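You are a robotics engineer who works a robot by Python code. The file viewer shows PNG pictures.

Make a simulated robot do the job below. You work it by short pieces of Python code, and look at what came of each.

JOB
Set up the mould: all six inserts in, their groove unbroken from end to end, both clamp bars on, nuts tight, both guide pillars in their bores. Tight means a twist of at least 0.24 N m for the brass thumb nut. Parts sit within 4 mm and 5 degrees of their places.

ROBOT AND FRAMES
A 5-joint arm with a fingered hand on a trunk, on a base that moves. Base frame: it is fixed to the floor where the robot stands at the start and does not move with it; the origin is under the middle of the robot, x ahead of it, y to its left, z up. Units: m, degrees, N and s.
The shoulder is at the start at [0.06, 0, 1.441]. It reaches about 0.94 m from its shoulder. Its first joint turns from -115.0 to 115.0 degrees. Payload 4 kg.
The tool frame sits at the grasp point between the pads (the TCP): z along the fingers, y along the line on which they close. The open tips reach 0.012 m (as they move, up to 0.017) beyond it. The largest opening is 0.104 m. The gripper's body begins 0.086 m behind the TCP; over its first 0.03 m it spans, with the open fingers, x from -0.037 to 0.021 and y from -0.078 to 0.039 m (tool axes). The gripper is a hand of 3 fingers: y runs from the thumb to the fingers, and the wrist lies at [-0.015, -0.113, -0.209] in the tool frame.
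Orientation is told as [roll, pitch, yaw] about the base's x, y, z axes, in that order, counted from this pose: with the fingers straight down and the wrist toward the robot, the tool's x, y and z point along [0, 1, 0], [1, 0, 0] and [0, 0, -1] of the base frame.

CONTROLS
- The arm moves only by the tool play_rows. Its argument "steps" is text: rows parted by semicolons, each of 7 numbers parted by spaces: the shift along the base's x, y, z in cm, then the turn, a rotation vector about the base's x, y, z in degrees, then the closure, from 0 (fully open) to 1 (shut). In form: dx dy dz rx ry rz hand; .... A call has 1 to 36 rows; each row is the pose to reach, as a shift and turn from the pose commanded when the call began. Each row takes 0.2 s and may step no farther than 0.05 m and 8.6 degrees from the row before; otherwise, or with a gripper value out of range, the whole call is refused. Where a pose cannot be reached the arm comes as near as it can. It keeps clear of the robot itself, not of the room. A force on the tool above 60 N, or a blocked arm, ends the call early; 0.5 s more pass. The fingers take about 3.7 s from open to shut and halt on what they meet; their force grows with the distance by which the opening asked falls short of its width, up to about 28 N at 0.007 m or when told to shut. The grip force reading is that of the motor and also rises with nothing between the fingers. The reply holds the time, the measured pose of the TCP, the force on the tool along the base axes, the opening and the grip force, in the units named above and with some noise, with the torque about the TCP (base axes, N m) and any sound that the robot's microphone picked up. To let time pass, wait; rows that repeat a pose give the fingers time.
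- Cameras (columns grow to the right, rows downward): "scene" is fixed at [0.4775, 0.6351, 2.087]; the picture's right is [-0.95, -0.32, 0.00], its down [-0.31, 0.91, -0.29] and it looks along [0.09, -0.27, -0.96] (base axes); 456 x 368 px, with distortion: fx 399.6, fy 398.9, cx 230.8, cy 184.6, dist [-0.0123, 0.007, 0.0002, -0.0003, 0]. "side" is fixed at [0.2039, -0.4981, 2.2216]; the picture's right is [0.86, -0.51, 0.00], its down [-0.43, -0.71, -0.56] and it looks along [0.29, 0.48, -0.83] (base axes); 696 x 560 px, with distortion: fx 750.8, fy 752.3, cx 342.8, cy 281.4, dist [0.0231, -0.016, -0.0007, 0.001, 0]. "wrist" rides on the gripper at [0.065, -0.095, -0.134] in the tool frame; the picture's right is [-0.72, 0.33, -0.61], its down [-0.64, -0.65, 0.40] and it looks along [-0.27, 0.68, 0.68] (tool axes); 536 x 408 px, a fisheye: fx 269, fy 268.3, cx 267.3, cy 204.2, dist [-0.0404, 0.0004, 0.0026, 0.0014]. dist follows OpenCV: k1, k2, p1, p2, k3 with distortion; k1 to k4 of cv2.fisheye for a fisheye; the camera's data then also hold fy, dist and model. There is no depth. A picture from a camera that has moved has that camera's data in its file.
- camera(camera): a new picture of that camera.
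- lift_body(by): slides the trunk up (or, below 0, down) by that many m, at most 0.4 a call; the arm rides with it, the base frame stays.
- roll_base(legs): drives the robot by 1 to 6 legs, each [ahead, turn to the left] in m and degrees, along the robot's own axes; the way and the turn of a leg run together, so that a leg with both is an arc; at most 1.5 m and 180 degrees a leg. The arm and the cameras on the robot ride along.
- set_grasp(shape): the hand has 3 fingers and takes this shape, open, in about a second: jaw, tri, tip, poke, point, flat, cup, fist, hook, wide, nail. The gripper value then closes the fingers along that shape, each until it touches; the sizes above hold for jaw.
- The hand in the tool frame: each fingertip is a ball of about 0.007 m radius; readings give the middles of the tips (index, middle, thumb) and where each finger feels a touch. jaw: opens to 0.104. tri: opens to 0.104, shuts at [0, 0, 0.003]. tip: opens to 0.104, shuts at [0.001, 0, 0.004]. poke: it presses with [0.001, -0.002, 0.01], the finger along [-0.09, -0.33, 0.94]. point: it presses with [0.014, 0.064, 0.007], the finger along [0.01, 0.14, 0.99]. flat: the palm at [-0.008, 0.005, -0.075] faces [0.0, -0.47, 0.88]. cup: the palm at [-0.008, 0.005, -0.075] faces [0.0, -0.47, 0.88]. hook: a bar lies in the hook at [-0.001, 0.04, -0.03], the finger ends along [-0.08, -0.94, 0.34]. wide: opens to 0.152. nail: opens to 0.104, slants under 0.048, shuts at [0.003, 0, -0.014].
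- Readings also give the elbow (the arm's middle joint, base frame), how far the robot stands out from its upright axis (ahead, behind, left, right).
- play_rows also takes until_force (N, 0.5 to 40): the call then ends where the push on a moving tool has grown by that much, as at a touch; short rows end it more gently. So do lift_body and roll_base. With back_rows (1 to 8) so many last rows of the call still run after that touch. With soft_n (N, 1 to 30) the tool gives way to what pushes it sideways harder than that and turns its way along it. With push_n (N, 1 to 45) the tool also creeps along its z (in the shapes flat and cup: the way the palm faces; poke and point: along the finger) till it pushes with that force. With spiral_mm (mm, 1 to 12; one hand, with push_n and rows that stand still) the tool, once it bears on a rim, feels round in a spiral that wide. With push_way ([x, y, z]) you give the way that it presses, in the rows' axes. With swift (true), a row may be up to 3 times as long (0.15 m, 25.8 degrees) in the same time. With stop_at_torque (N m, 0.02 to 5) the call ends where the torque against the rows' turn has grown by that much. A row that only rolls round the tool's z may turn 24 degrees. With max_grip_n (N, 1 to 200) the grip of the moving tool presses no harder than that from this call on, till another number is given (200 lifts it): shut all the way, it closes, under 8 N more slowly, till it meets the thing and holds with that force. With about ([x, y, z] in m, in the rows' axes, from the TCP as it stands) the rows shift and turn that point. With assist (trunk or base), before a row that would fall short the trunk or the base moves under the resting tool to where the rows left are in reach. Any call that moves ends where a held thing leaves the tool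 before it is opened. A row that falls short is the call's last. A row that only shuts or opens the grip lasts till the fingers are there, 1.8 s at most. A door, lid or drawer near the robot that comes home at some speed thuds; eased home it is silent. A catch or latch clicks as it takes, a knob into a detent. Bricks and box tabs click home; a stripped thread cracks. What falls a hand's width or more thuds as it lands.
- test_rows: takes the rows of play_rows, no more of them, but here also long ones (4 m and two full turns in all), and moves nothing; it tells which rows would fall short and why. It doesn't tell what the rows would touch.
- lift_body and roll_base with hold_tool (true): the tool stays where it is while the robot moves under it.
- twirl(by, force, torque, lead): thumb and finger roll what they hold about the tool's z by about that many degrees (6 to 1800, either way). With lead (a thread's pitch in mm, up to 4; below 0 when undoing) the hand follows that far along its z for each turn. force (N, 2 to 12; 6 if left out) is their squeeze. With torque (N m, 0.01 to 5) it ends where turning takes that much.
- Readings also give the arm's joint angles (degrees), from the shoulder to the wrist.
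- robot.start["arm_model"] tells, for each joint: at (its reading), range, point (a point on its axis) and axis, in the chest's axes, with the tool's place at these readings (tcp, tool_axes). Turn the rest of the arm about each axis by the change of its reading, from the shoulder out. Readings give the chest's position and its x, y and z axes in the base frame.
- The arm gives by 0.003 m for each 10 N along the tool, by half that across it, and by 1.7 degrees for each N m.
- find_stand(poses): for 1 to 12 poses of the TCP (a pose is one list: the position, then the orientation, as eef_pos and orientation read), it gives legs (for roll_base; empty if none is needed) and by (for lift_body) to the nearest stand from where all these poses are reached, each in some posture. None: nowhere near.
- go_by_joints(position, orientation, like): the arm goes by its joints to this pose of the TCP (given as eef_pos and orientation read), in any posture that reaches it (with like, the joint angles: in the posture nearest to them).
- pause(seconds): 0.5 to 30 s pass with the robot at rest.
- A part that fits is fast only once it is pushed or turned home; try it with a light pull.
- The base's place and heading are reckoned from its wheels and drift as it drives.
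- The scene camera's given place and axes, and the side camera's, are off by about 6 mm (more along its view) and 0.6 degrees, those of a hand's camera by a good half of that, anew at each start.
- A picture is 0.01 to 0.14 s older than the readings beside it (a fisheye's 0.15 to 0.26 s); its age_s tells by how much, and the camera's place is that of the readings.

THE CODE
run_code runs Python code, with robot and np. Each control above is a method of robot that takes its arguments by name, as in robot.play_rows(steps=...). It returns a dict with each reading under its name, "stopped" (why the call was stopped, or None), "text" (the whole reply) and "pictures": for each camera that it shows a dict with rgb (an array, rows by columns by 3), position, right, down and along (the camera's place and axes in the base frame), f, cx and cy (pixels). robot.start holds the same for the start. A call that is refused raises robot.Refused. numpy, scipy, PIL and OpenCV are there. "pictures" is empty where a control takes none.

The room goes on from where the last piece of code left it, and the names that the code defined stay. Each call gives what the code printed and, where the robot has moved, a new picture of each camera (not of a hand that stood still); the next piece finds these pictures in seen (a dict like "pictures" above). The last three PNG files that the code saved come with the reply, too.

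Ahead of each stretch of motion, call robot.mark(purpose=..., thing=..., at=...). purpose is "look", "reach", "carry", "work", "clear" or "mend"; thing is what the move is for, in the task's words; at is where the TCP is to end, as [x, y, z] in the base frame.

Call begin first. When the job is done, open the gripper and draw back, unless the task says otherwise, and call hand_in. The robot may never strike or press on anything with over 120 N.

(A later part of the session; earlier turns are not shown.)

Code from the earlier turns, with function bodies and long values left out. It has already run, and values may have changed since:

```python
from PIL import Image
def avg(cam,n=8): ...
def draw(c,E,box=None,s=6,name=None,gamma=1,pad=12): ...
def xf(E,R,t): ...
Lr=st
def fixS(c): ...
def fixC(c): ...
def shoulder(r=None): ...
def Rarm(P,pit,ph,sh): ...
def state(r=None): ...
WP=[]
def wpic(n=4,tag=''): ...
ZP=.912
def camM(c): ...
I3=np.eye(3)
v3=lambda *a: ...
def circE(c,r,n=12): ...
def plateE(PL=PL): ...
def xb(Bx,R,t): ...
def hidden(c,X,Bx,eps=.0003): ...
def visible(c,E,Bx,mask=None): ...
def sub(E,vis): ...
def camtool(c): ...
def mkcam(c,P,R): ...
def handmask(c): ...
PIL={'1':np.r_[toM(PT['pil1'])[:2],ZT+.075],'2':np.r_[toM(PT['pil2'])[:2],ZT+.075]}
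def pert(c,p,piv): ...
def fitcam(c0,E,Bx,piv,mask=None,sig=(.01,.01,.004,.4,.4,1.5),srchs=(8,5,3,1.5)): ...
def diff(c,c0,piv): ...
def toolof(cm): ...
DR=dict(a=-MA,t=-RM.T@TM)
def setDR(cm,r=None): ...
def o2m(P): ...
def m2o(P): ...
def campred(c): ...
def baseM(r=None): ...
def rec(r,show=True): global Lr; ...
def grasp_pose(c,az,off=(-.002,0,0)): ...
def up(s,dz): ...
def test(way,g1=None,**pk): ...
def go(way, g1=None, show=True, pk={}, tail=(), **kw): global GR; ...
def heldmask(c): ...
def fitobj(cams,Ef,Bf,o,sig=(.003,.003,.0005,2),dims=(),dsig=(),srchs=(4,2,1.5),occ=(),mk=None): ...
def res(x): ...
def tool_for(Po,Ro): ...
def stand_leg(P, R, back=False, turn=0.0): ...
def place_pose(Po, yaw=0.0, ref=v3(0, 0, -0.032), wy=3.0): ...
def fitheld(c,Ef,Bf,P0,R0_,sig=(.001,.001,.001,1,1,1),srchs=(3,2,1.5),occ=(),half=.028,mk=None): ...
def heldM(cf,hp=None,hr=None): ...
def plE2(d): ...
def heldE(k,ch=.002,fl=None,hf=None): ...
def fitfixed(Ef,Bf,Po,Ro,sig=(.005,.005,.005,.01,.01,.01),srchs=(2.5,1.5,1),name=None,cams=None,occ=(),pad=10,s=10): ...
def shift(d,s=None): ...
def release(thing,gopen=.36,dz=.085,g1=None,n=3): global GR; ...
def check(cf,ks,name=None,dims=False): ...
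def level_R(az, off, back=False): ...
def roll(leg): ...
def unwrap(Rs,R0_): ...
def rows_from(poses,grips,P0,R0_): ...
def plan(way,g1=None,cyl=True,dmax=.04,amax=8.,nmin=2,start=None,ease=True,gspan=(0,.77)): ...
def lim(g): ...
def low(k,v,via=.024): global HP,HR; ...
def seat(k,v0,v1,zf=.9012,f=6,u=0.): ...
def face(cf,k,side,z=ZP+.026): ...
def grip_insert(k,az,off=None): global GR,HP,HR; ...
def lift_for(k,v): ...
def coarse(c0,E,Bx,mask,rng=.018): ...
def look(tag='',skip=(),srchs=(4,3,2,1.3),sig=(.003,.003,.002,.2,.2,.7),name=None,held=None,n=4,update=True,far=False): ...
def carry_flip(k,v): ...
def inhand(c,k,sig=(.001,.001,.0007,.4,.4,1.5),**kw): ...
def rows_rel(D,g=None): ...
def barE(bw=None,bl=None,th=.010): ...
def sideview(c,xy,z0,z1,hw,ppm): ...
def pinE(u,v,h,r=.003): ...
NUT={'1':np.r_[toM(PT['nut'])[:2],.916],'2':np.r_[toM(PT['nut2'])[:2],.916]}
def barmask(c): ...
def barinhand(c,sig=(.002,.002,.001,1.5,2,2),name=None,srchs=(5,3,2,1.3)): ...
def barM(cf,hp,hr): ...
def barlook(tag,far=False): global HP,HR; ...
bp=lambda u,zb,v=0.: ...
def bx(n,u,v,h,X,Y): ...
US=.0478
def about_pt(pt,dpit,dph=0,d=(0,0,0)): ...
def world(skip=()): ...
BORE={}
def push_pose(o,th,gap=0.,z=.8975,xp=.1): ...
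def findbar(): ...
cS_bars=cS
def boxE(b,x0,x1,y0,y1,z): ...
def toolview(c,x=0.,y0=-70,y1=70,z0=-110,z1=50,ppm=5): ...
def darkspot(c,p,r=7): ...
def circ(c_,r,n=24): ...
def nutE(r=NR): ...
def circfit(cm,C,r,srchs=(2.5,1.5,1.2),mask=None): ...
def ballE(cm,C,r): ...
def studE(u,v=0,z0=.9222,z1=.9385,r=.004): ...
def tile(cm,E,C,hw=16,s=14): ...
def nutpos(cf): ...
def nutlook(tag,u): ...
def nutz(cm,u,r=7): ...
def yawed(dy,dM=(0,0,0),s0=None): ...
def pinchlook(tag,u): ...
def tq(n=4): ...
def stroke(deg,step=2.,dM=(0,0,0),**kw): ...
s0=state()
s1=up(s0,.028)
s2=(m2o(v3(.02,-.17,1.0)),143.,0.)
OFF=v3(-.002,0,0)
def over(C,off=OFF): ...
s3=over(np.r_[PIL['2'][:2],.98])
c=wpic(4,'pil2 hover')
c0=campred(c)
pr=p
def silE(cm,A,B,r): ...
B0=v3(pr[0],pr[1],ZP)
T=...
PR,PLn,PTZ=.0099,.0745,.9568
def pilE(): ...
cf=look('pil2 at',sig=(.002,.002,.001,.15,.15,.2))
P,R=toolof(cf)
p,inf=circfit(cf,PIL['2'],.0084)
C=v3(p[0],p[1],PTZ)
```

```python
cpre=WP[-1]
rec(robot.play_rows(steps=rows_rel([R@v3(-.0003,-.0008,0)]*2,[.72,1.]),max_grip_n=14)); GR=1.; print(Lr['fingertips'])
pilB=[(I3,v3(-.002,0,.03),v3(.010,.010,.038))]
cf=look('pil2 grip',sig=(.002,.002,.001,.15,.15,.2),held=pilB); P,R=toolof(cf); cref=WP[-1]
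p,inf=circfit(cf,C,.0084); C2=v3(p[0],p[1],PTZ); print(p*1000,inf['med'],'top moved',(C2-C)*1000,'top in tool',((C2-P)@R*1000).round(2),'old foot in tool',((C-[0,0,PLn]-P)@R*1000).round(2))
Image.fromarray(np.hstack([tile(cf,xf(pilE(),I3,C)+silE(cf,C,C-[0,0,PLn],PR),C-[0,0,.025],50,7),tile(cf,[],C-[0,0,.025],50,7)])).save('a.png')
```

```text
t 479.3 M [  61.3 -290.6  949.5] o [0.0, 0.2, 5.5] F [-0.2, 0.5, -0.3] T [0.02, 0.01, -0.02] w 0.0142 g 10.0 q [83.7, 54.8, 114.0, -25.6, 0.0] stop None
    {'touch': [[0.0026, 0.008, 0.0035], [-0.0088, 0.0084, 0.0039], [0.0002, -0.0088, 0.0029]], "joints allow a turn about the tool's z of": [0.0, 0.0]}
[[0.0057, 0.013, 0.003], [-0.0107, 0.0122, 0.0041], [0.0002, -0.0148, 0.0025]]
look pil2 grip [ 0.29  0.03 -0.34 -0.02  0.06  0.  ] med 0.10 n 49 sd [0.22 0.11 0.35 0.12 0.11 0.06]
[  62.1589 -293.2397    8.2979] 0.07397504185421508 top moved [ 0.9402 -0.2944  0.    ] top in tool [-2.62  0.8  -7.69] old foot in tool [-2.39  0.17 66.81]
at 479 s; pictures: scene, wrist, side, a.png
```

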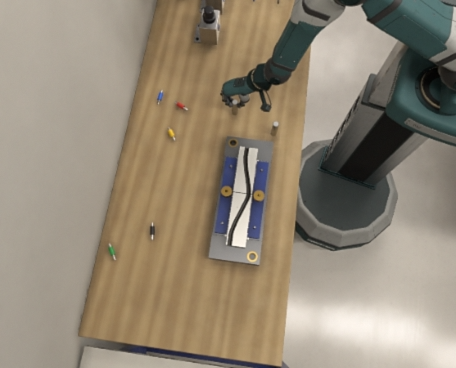

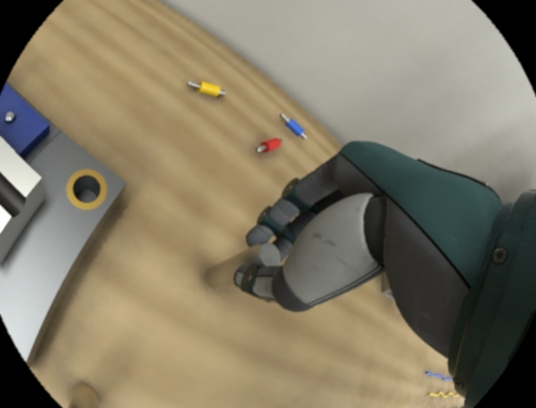

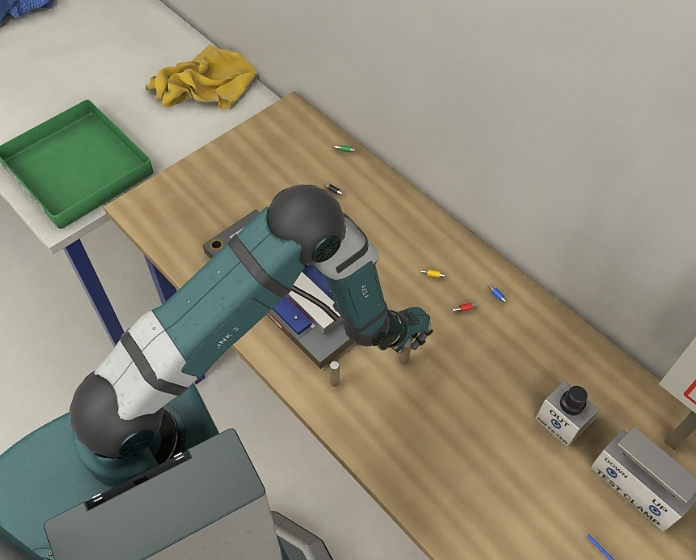

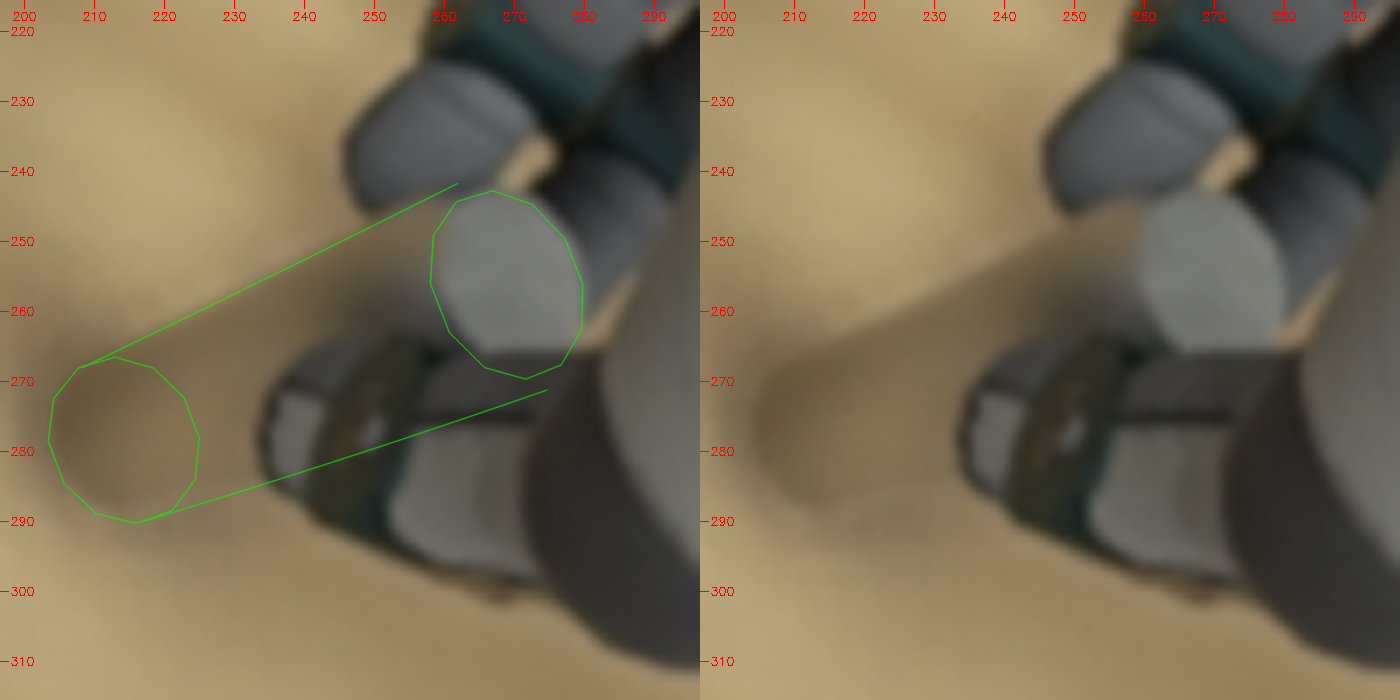

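```python
PIL.pop('2'); PTOP=v3(-.0026,.0008,-.0077); PFT=v3(-.002,.0009,.0668)
s0=state(); s1=shift((0,.008,.03)); s2=(m2o(v3(.055,-.225,.998)),143.,0.); s3=over(BORE['R']+[0,0,.006],PFT)
robot.mark(purpose='carry',thing='guide pillar',at=(s3[0]-[0,0,.027]).tolist())
go([s1,s2,s3],pk=dict(dmax=.022))
def pillook(tag,k):
    cf=look(tag,sig=(.002,.002,.0015,.2,.2,.3),held=pilB); P,R=toolof(cf); A,B=P+R@PTOP,P+R@PFT; print('top',(A*1000).round(2),'foot',(B*1000).round(2),'foot-bore',((B-BORE[k])*1000).round(2))
    cS=camM(fixS(avg('side',8))); cC=camM(fixC(avg('scene',8))); pillook.c=(cf,cS,cC)
    Ef=lambda cm:circ(A,.0084,16)+circ(B+[0,0,.0015],PR,16)+silE(cm,A,B,PR)+circ(BORE[k],.0101,16)+circ(BORE[k],.015,16)
    M=(A+BORE[k])/2; Z=((cf,52,5),(cS,26,10),(cC,20,13))
    Image.fromarray(np.vstack([np.hstack([tile(cm,Ef(cm),M,h,s) for cm,h,s in Z]),np.hstack([tile(cm,[],M,h,s) for cm,h,s in Z])])).save('a.png'); return cf,A,B
PR=.0097; cf,A,B=pillook('pil2 over','R')
```

```text
t 481.7 M [  51.4 -172.6  983.7] o [-0.3, -0.2, 19.1] F [0.4, -0.3, -2.0] T [0.0, 0.01, -0.01] w 0.0135 g 14.3 q [70.5, 48.6, 118.5, -24.3, -0.4] stop None
    {'touch': [[0.0036, 0.0092, 0.0035], [-0.0077, 0.0093, 0.0037], [0.0003, -0.0086, 0.0031]], "joints allow a turn about the tool's z of": [0.0, 0.0]}
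look pil2 over [-0.83 -1.37  1.31 -0.21 -0.46 -0.13] med 0.20 n 114 sd [0.12 0.12 0.17 0.09 0.08 0.04]
top [  51.58 -176.42  992.75] foot [  52.51 -176.45  918.26] foot-bore [ 0.86 -3.04  5.72]
at 482 s; pictures: scene, wrist, side, a.png
```

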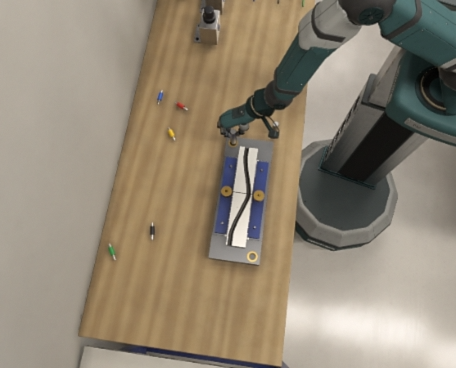

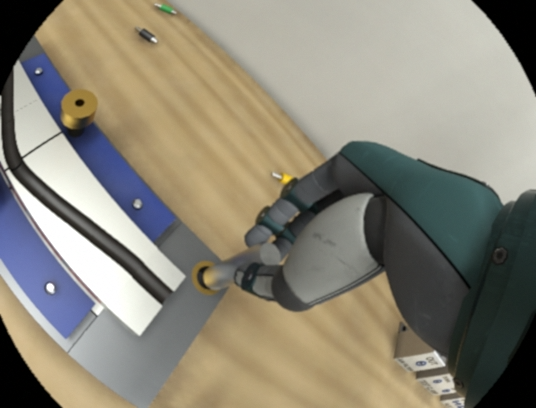

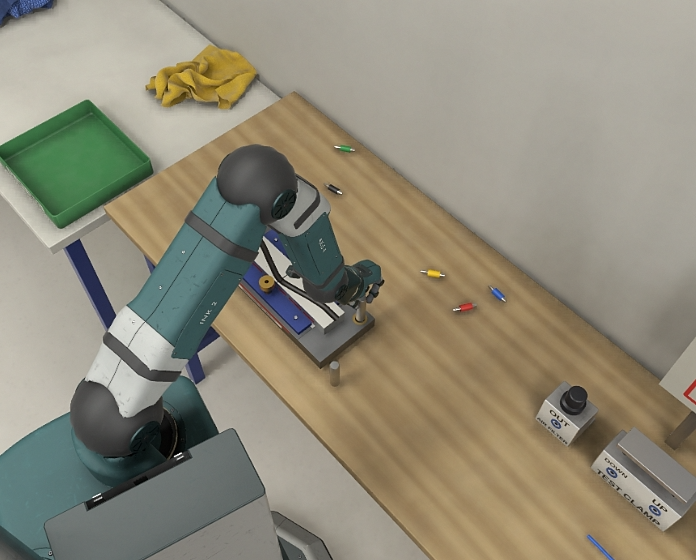

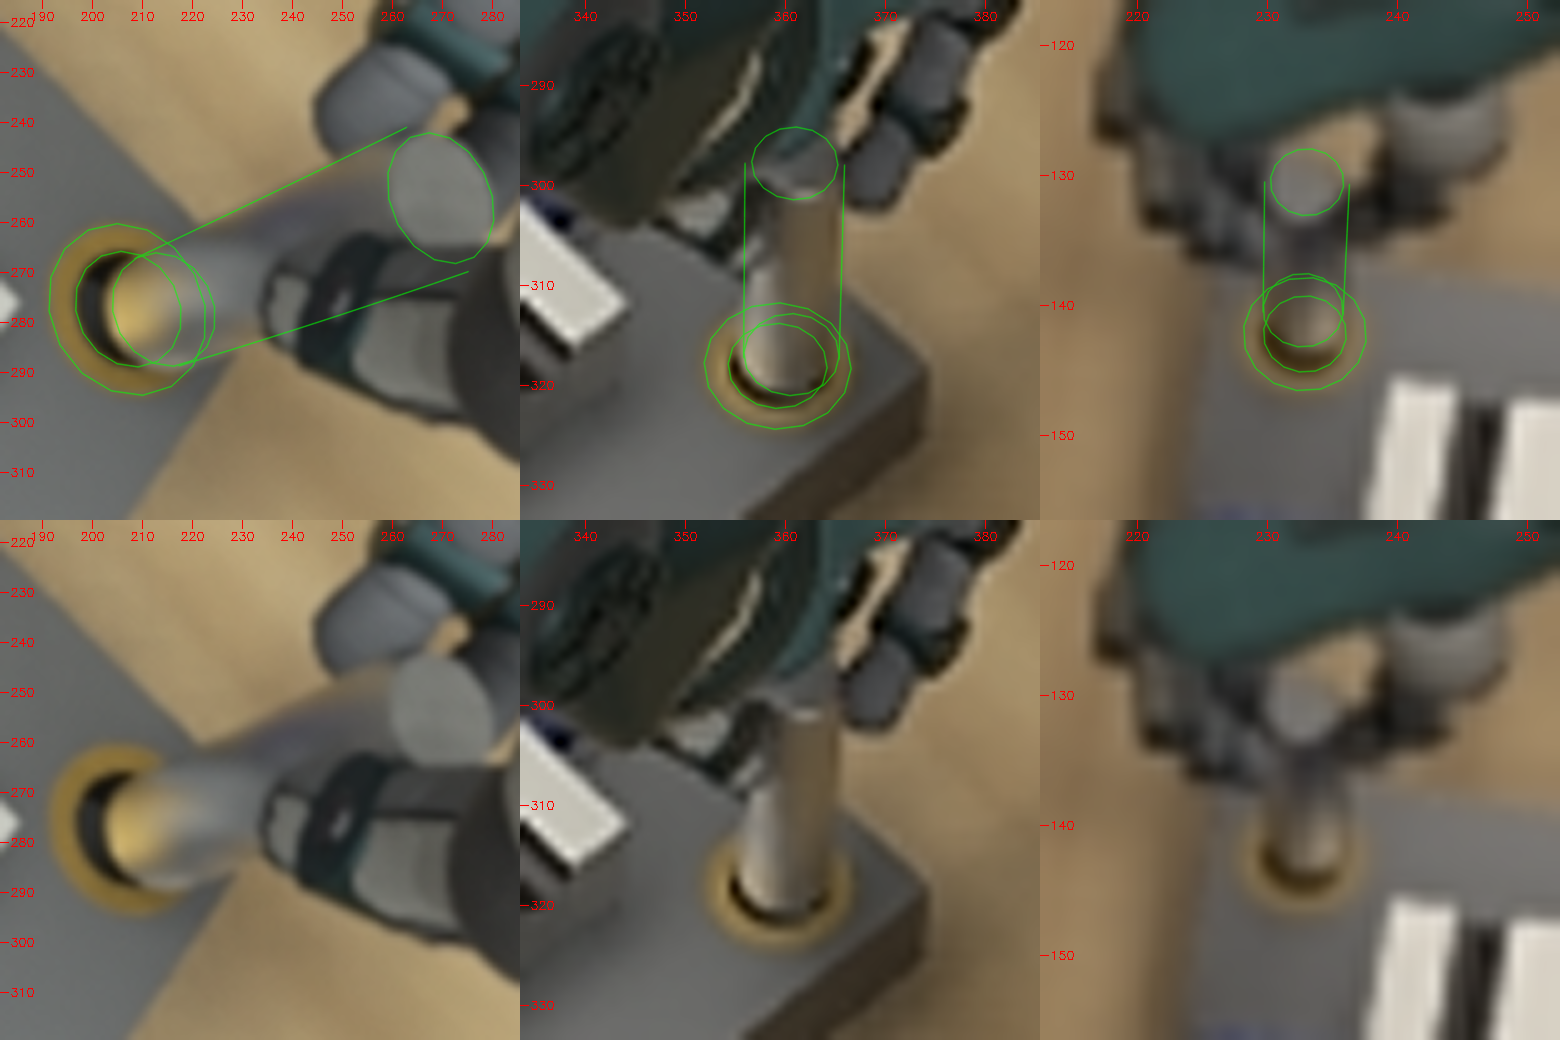

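```python
go([shift((-.0003,.003,-.004))],pk=dict(dmax=.006)); cf,A,B=pillook('pil2 low','R')
```

```text
t 482.8 M [  49.9 -169.   982.2] o [-0.2, -0.2, 19.5] F [0.1, 0.0, -2.4] T [-0.01, -0.01, 0.0] w 0.0135 g 14.8 q [70.0, 49.1, 118.3, -24.6, -0.4] stop None
    {'touch': [[0.0049, 0.0081, 0.003], [-0.0076, 0.009, 0.0036], [0.001, -0.0094, 0.0032]], "joints allow a turn about the tool's z of": [0.0, 0.0]}
look pil2 low [-0.06 -1.06 -0.9  -0.34 -0.42  0.14] med 0.18 n 118 sd [0.11 0.11 0.16 0.08 0.08 0.04]
top [  50.89 -172.51  989.05] foot [  51.76 -172.58  914.55] foot-bore [0.1  0.84 2.01]
at 483 s; pictures: scene, wrist, side, a.png
```

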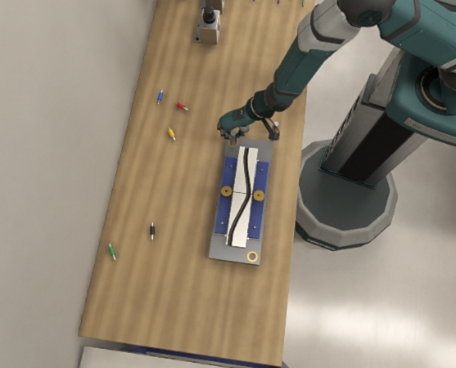

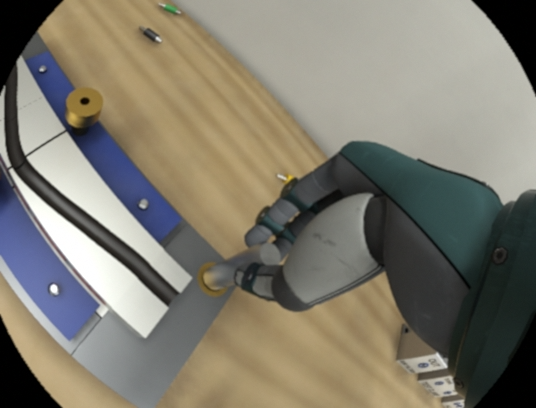

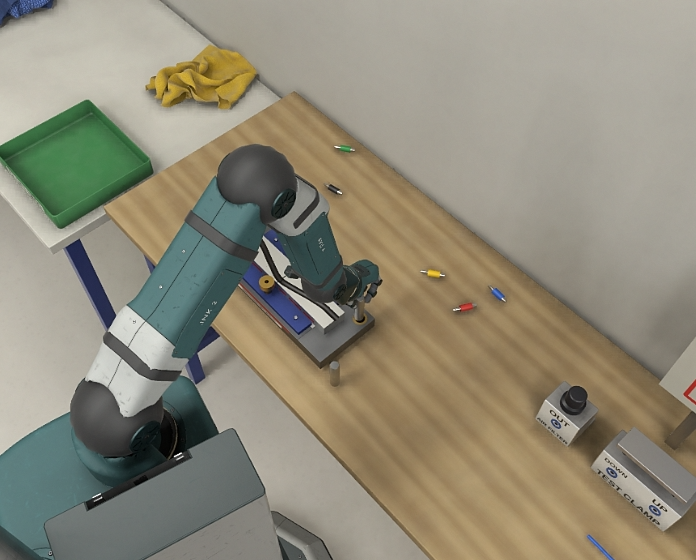

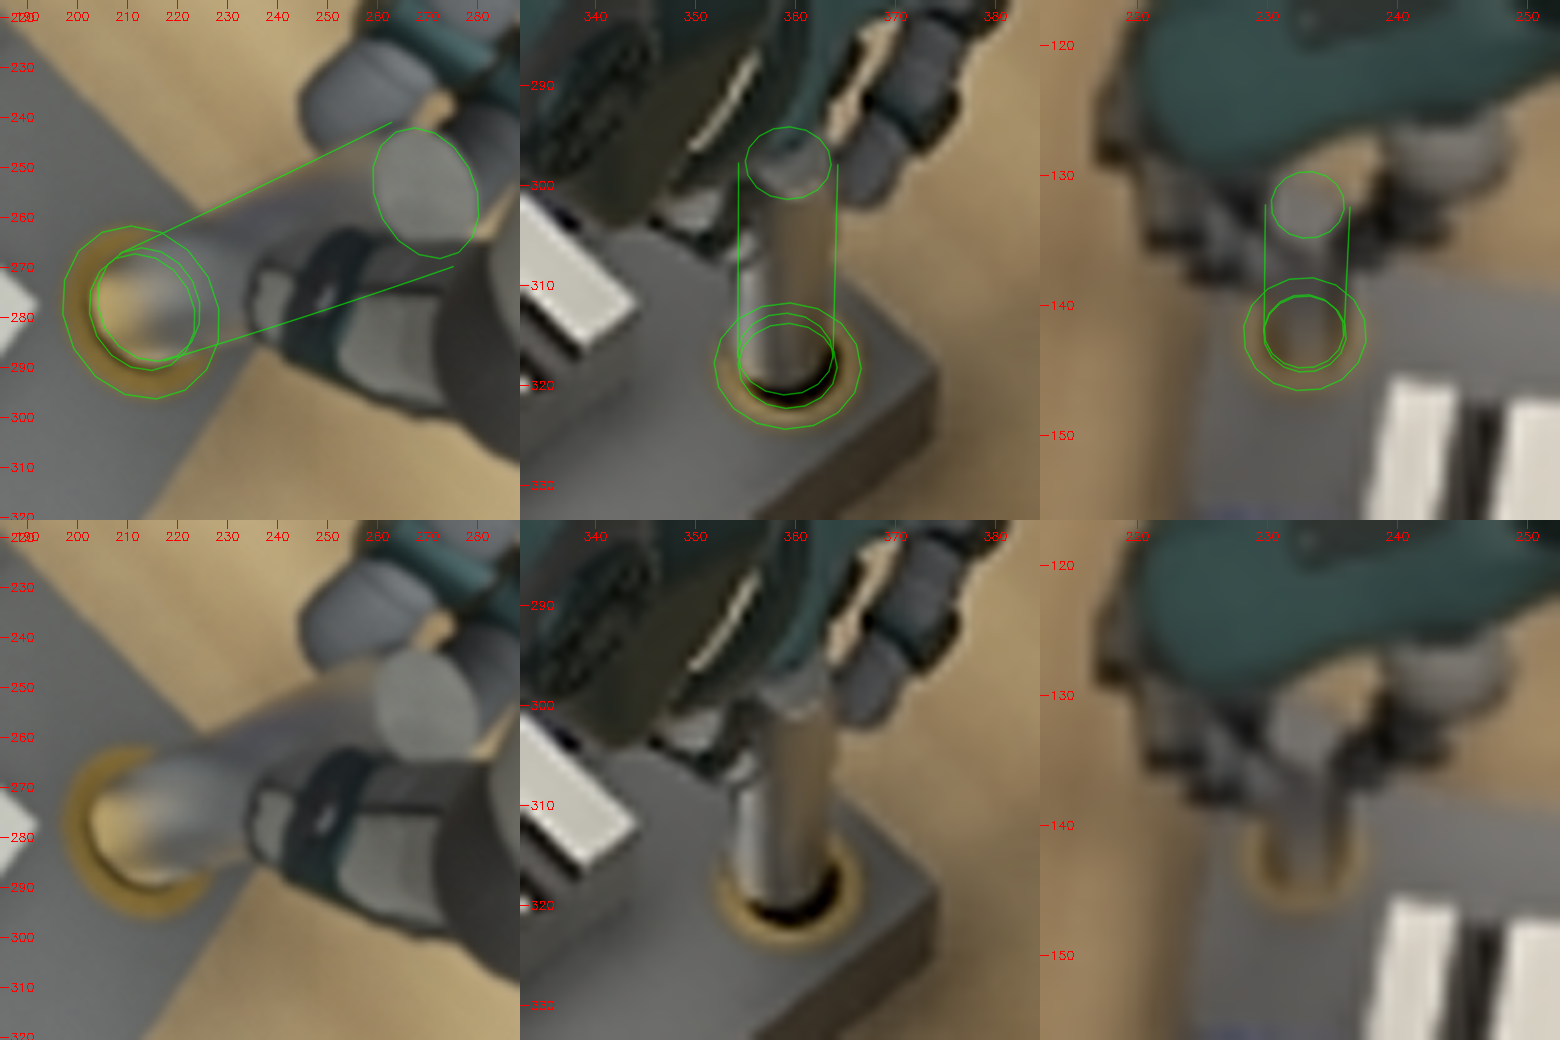

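```python
D=[(.0007,-.0011,-z) for z in(.0003,.0013,.0026,.004,.006,.009,.012,.015,.018,.020,.022,.024,.026,.028)]
rec(robot.play_rows(steps=rows_rel(D),until_force=5)); cf,A,B=pillook('pil2 in','R')
```

```text
t 486.4 M [  50.  -172.9  955.8] o [-0.4, -0.3, 19.4] F [-0.5, -0.3, -0.7] T [0.02, 0.0, -0.02] w 0.0129 g 14.5 q [70.2, 53.2, 116.1, -26.5, -0.6] stop stopped in row 14: the force on the tool changed by as much as was asked; the commanded pose now lies on the row's line, as far along as the tool got
    {'touch': [[0.0042, 0.0085, 0.0027], [-0.0085, 0.0073, 0.0031], [-0.0006, -0.0096, 0.003]], "joints allow a turn about the tool's z of": [0.0, 0.0], 'stopped in row 14': "the force on the tool changed by as much as was asked; the commanded pose now lies on the row's line, as far along as the tool got"}
look pil2 in [ 1.98  2.08  1.23 -0.2  -0.37  0.09] med 0.22 n 122 sd [0.08 0.08 0.13 0.07 0.08 0.04]
top [  52.98 -173.21  964.78] foot [  53.94 -173.33  890.28] foot-bore [  2.28   0.08 -22.25]
at 486 s; pictures: scene, wrist, side, a.png
```

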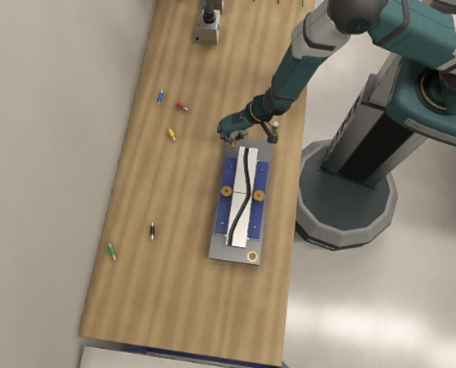

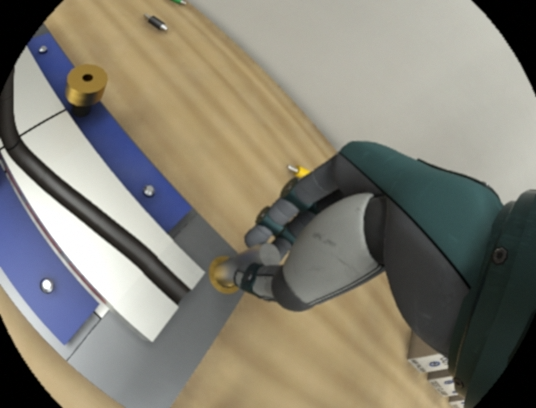

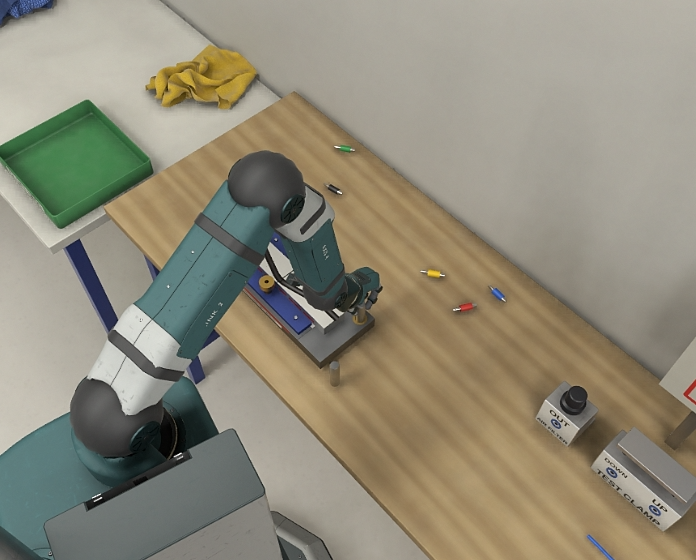

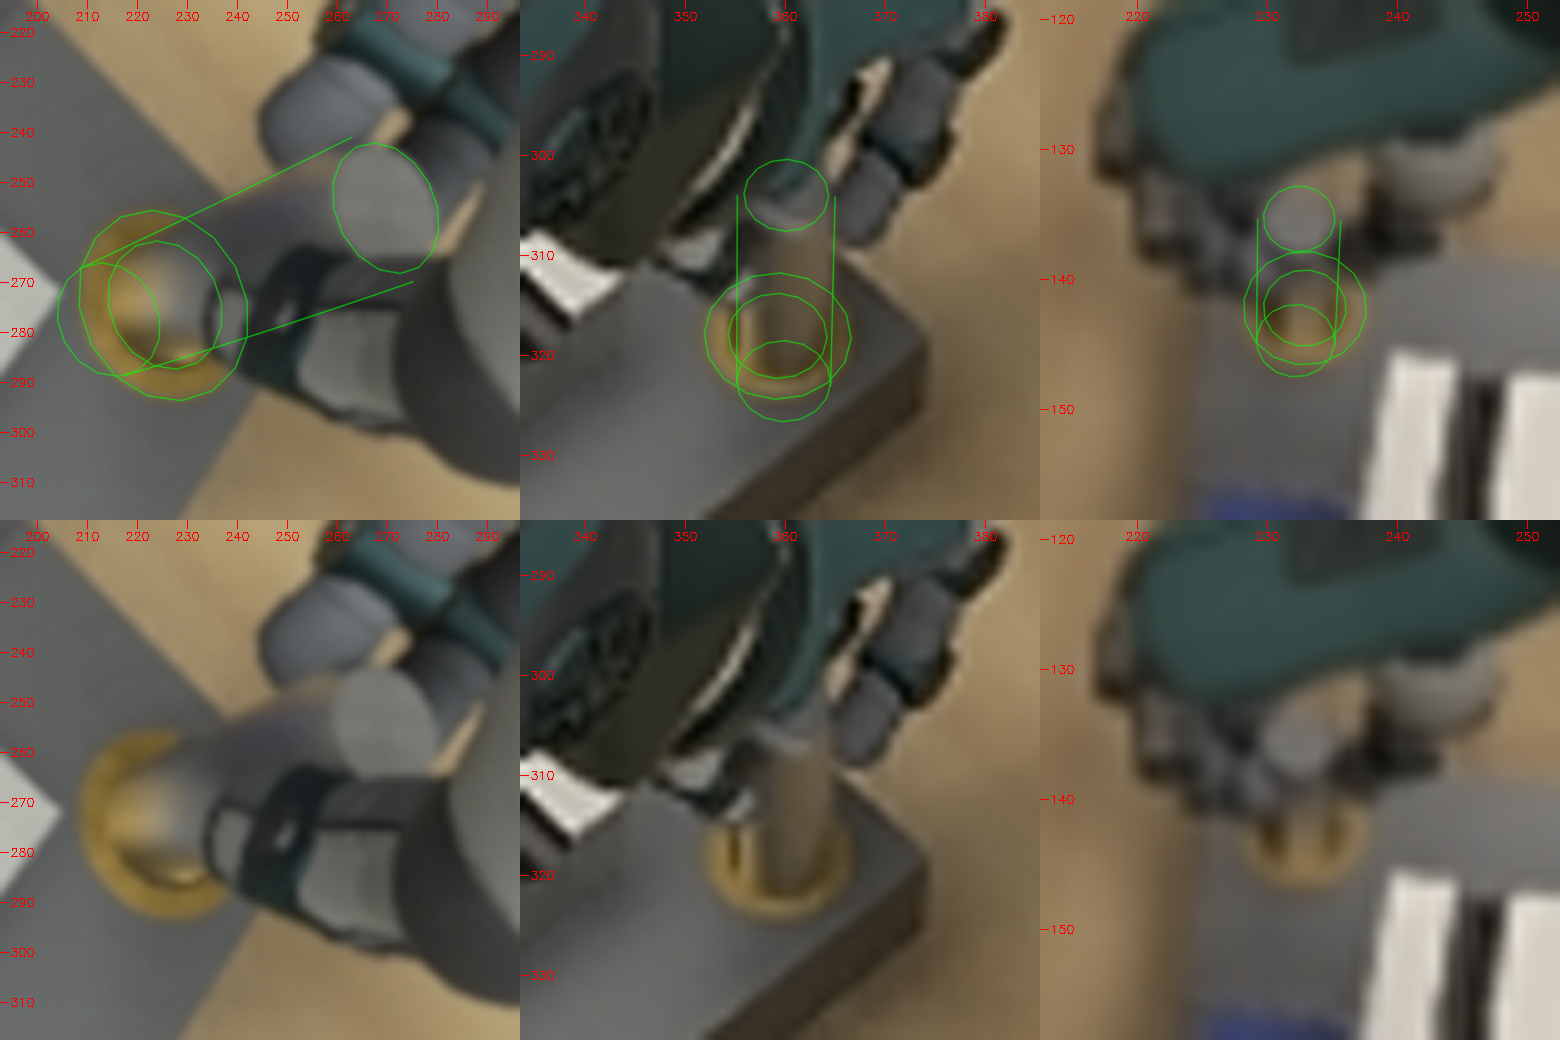

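```python
s0=state(); s1=up(s0,.03); s2=(m2o(v3(0,-.2,.997)),143.,0.); OFF=v3(-.0024,.0006,0)
s3=over(np.r_[PIL['1'][:2],.978],OFF); assert test([s1,s2,s3])
robot.mark(purpose='clear',thing='guide pillar',at=s1[0].tolist())
rec(robot.play_rows(steps='0 0 0 0 0 0 0.64')); GR=.64; PIL['2']=np.r_[BORE['R'][:2],.9645]
robot.mark(purpose='reach',thing='second guide pillar',at=m2o(np.r_[PIL['1'][:2],.95]).tolist())
go([s1,s2,s3],pk=dict(dmax=.025)); print(Lr['fingertips'])
cf=look('pil1 hover',sig=(.002,.002,.0015,.2,.2,.3),name='b.png'); P,R=toolof(cf)
p,inf=circfit(cf,np.r_[PIL['1'][:2],PTZ],.0084); C=v3(p[0],p[1],PTZ); print(p*1000,inf['med'],'top in tool',((C-P)@R*1000).round(2))
Image.fromarray(np.hstack([tile(cf,xf(pilE(),I3,C)+silE(cf,C,C-[0,0,PLn],PR),C-[0,0,.025],50,7),tile(cf,xf(pilE(),I3,PIL['2'])+silE(cf,PIL['2'],BORE['R'],PR),PIL['2']-[0,0,.025],50,7)])).save('a.png')
```

```text
t 487.6 M [  51.2 -169.1  958.2] o [-0.3, -0.2, 19.6] F [0.1, 0.0, -0.8] T [-0.03, -0.02, -0.01] w 0.0377 g 0.1 q [70.1, 53.3, 116.1, -26.6, -0.5] stop None
    {'mean force': [-0.02, -0.54, 0.02], "joints allow a turn about the tool's z of": [0.0, 0.0]}
t 489.8 M [ -71. -233.  977.] o [-0.3, -0.1, 11.8] F [-0.5, 0.4, 0.4] T [0.0, 0.02, 0.02] w 0.0377 g 0.1 q [77.6, 46.5, 140.3, -44.0, -0.3] stop None
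    {"joints allow a turn about the tool's z of": [0.0, 0.0]}
[[0.0059, 0.0255, 0.0038], [-0.011, 0.0261, 0.0041], [0.0, -0.0271, 0.0027]]
look pil1 hover [ 0.14 -0.27 -4.24 -0.18 -0.61 -0.23] med 0.14 n 96 sd [0.2  0.19 0.33 0.09 0.09 0.07]
[ -73.0056 -233.8974    8.2018] 0.024767912138901955 top in tool [-0.48 -2.33 15.98]
at 490 s; pictures: scene, wrist, side, b.png, a.png
```

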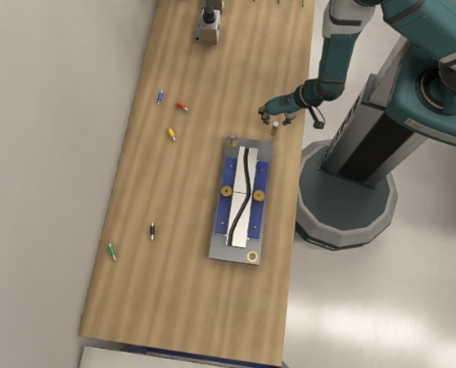

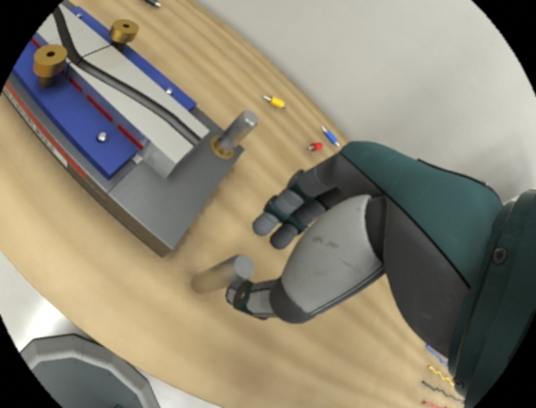

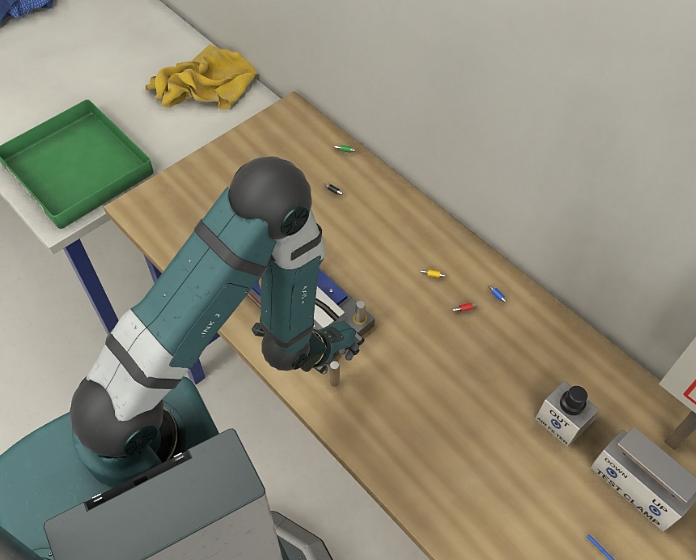

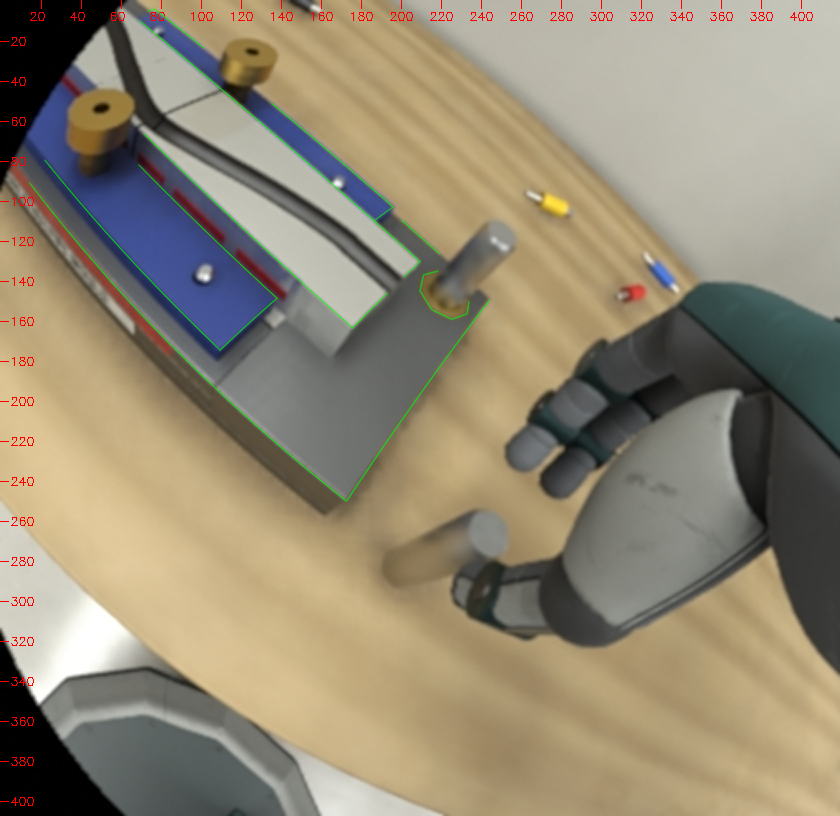

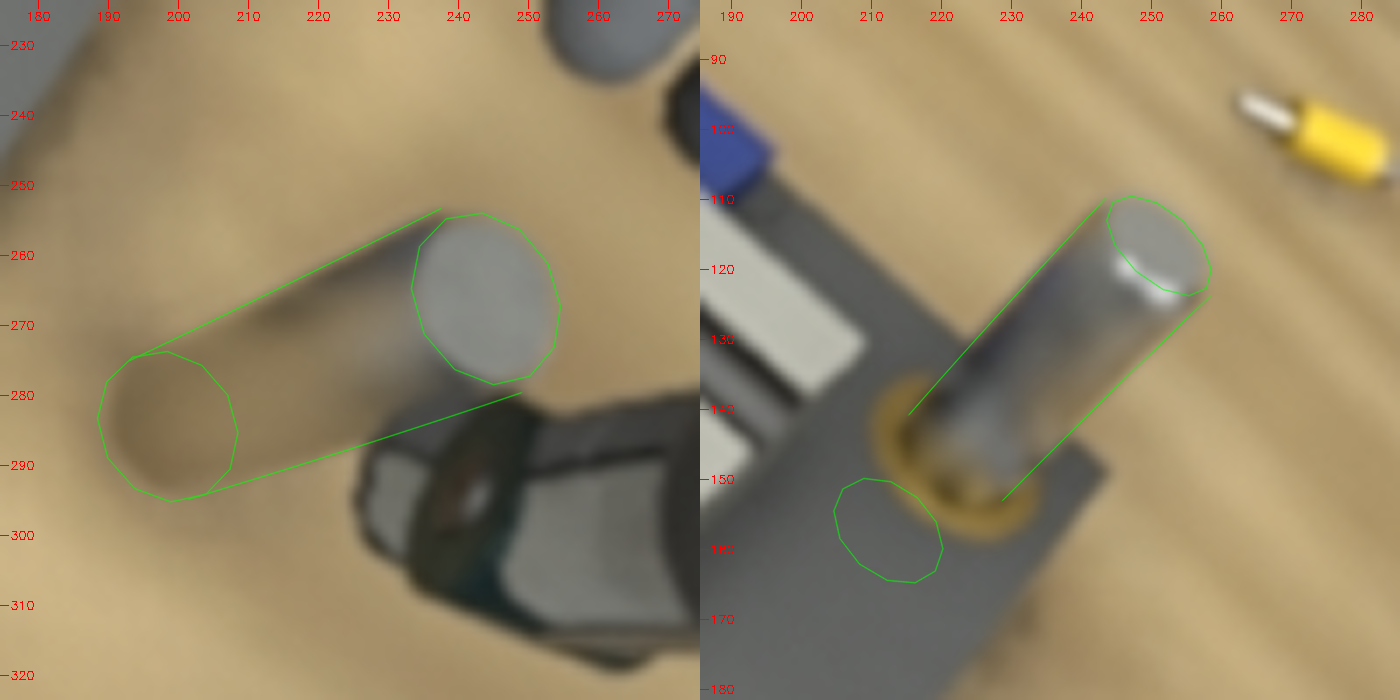

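```python
DR['t']=DR['t']+v3(0,0,.0014); PIL['1']=v3(-.0721,-.2346,PTZ)
go([over(np.r_[PIL['1'][:2],.950],OFF)],pk=dict(dmax=.014)); print(Lr['fingertips'])
cf=look('pil1 at',sig=(.002,.002,.001,.15,.15,.2)); P,R=toolof(cf)
p,inf=circfit(cf,PIL['1'],.0084); C=v3(p[0],p[1],PTZ); print(p*1000,inf['med'],'top in tool',((C-P)@R*1000).round(2))
cS=camM(fixS(avg('side',8))); cC=camM(fixC(avg('scene',8))); Ef=lambda cm:sum([ballE(cm,P+R@np.array(t),.007) for t in Lr['fingertips']],[])+circ(C,.0084)
Image.fromarray(np.hstack([tile(cf,xf(pilE(),I3,C)+silE(cf,C,C-[0,0,PLn],PR),C-[0,0,.025],52,5),tile(cS,Ef(cS),C,26,10),tile(cC,Ef(cC),C,20,13)])).save('a.png')
```

```text
t 491.1 M [ -74.5 -232.3  951.4] o [-0.3, -0.2, 12.3] F [0.2, 0.6, 1.0] T [-0.01, 0.0, 0.01] w 0.0377 g 0.0 q [77.3, 51.3, 138.6, -47.0, -0.5] stop None
    {"joints allow a turn about the tool's z of": [0.0, 0.0]}
[[0.0059, 0.0255, 0.0038], [-0.011, 0.0261, 0.0041], [0.0, -0.0271, 0.0027]]
look pil1 at [ 1.14  0.5  -0.3  -0.41 -0.41 -0.08] med 0.12 n 97 sd [0.18 0.16 0.28 0.07 0.07 0.07]
[ -72.4567 -234.4811    8.7648] 0.1260480422895452 top in tool [-2.76  1.01 -5.65]
at 491 s; pictures: scene, wrist, side, a.png
```

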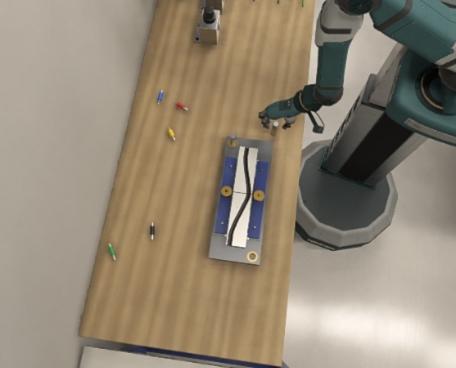

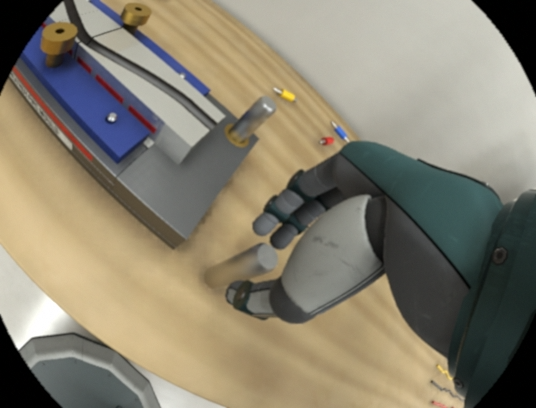

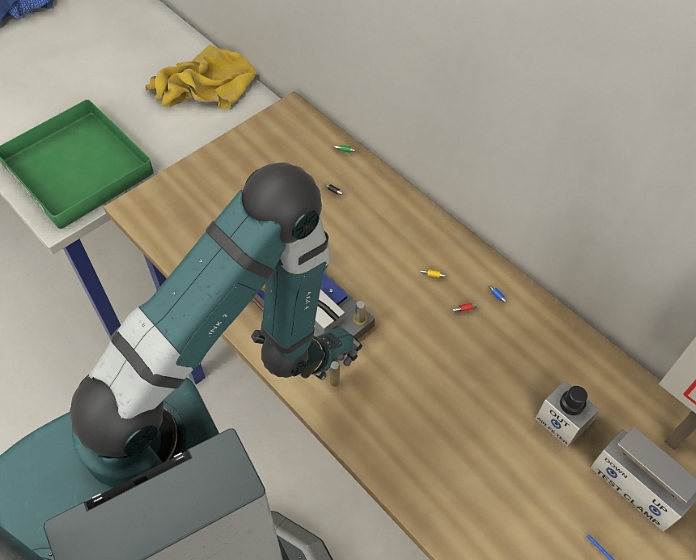

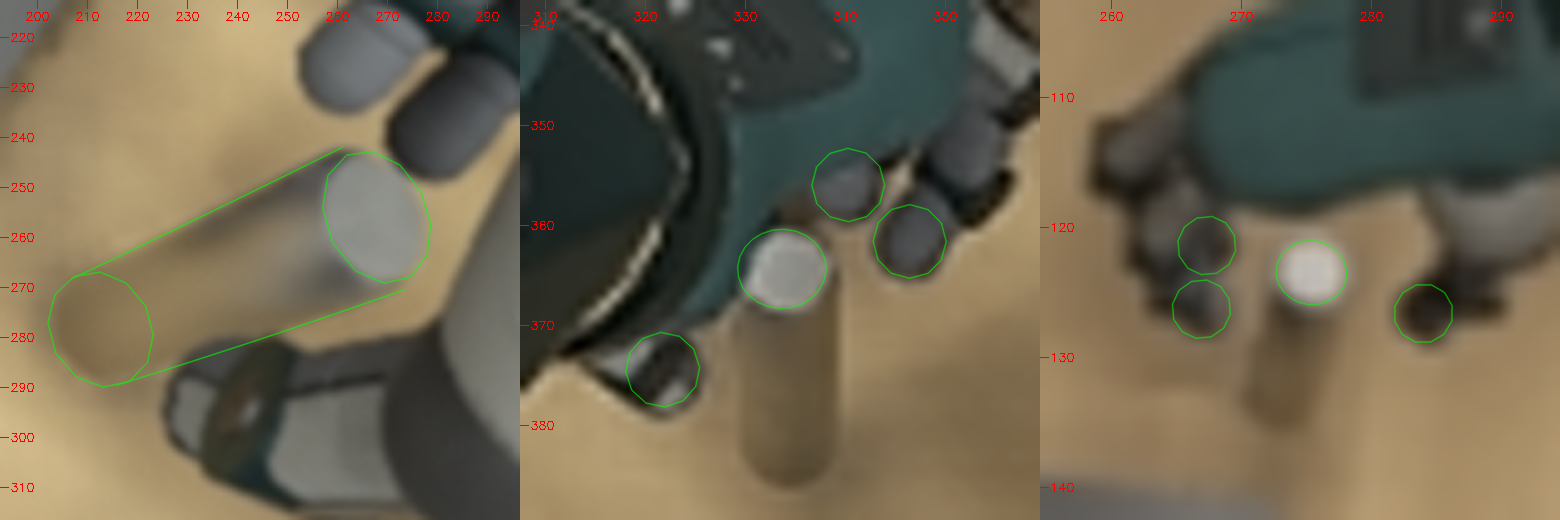

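```python
rec(robot.play_rows(steps='0 0 -0.08 0 0 0 1',max_grip_n=14)); GR=1.; print(Lr['fingertips'])
assert .010<Lr['gripper_width']<.02 and None not in Lr['touch']
cf=look('pil1 grip',sig=(.002,.002,.001,.15,.15,.2),held=pilB); P,R=toolof(cf); cref=WP[-1]
p,inf=circfit(cf,C,.0084); C2=v3(p[0],p[1],PTZ); PTOP=(C2-P)@R; PFT=(C-[0,0,PLn]-P)@R; print('top moved',(C2-C)*1000,PTOP*1000,PFT*1000)
assert np.linalg.norm(C2-C)<.003
PIL.pop('1'); s0=state(); s1=shift((.001,.003,.035)); s2=(m2o(v3(-.055,-.15,1.035)),143.,0.); s3=(m2o(v3(-.04,.05,1.042)),143.,0.); s4=(m2o(v3(-.05,.16,1.015)),143.,0.); s5=over(BORE['L']+[0,0,.007],PFT)
assert test([s1,s2,s3,s4,s5])
robot.mark(purpose='carry',thing='second guide pillar',at=(s5[0]-[0,0,.029]).tolist())
go([s1,s2,s3,s4,s5],pk=dict(dmax=.03)); cf,A,B=pillook('pil1 over','L')
```

```text
t 493.0 M [ -73.  -231.7  949.1] o [-0.3, -0.2, 12.3] F [0.2, -0.6, -0.3] T [0.01, -0.03, -0.01] w 0.0124 g 10.0 q [77.3, 51.5, 138.4, -47.1, -0.5] stop None
    {'touch': [[0.0036, 0.0091, 0.0036], [-0.0083, 0.0087, 0.0036], [-0.001, -0.0096, 0.0029]], "joints allow a turn about the tool's z of": [0.0, 0.0]}
[[0.0055, 0.0129, 0.0038], [-0.0107, 0.0124, 0.004], [0.0, -0.0142, 0.0034]]
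look pil1 grip [-0.59 -0.66  1.04 -0.47 -0.36 -0.07] med 0.13 n 96 sd [0.18 0.16 0.28 0.07 0.08 0.07]
top moved [-1.3615  0.2871  0.    ] [-1.9438 -0.1934 -6.633 ] [-1.2244  0.4402 67.8738]
t 497.4 M [-49.9 172.9 987.1] o [-0.1, 0.6, 57.1] F [-1.2, -0.3, -2.6] T [0.0, -0.03, -0.01] w 0.0118 g 14.1 q [32.1, 52.7, 104.2, -13.4, -0.1] stop None
    {'touch': [[0.0031, 0.0073, 0.004], [-0.0076, 0.0075, 0.004], [-0.0009, -0.0093, 0.0027]], "joints allow a turn about the tool's z of": [0.0, 0.0]}
look pil1 over [-4.46 -0.81  0.67  0.04 -0.35 -0.04] med 0.22 n 50 sd [0.22 0.27 0.47 0.17 0.13 0.14]
top [-53.14 170.63 994.46] foot [-53.21 171.   919.94] foot-bore [-1.69 -2.44  7.94]
at 497 s; pictures: scene, wrist, side, a.png
```

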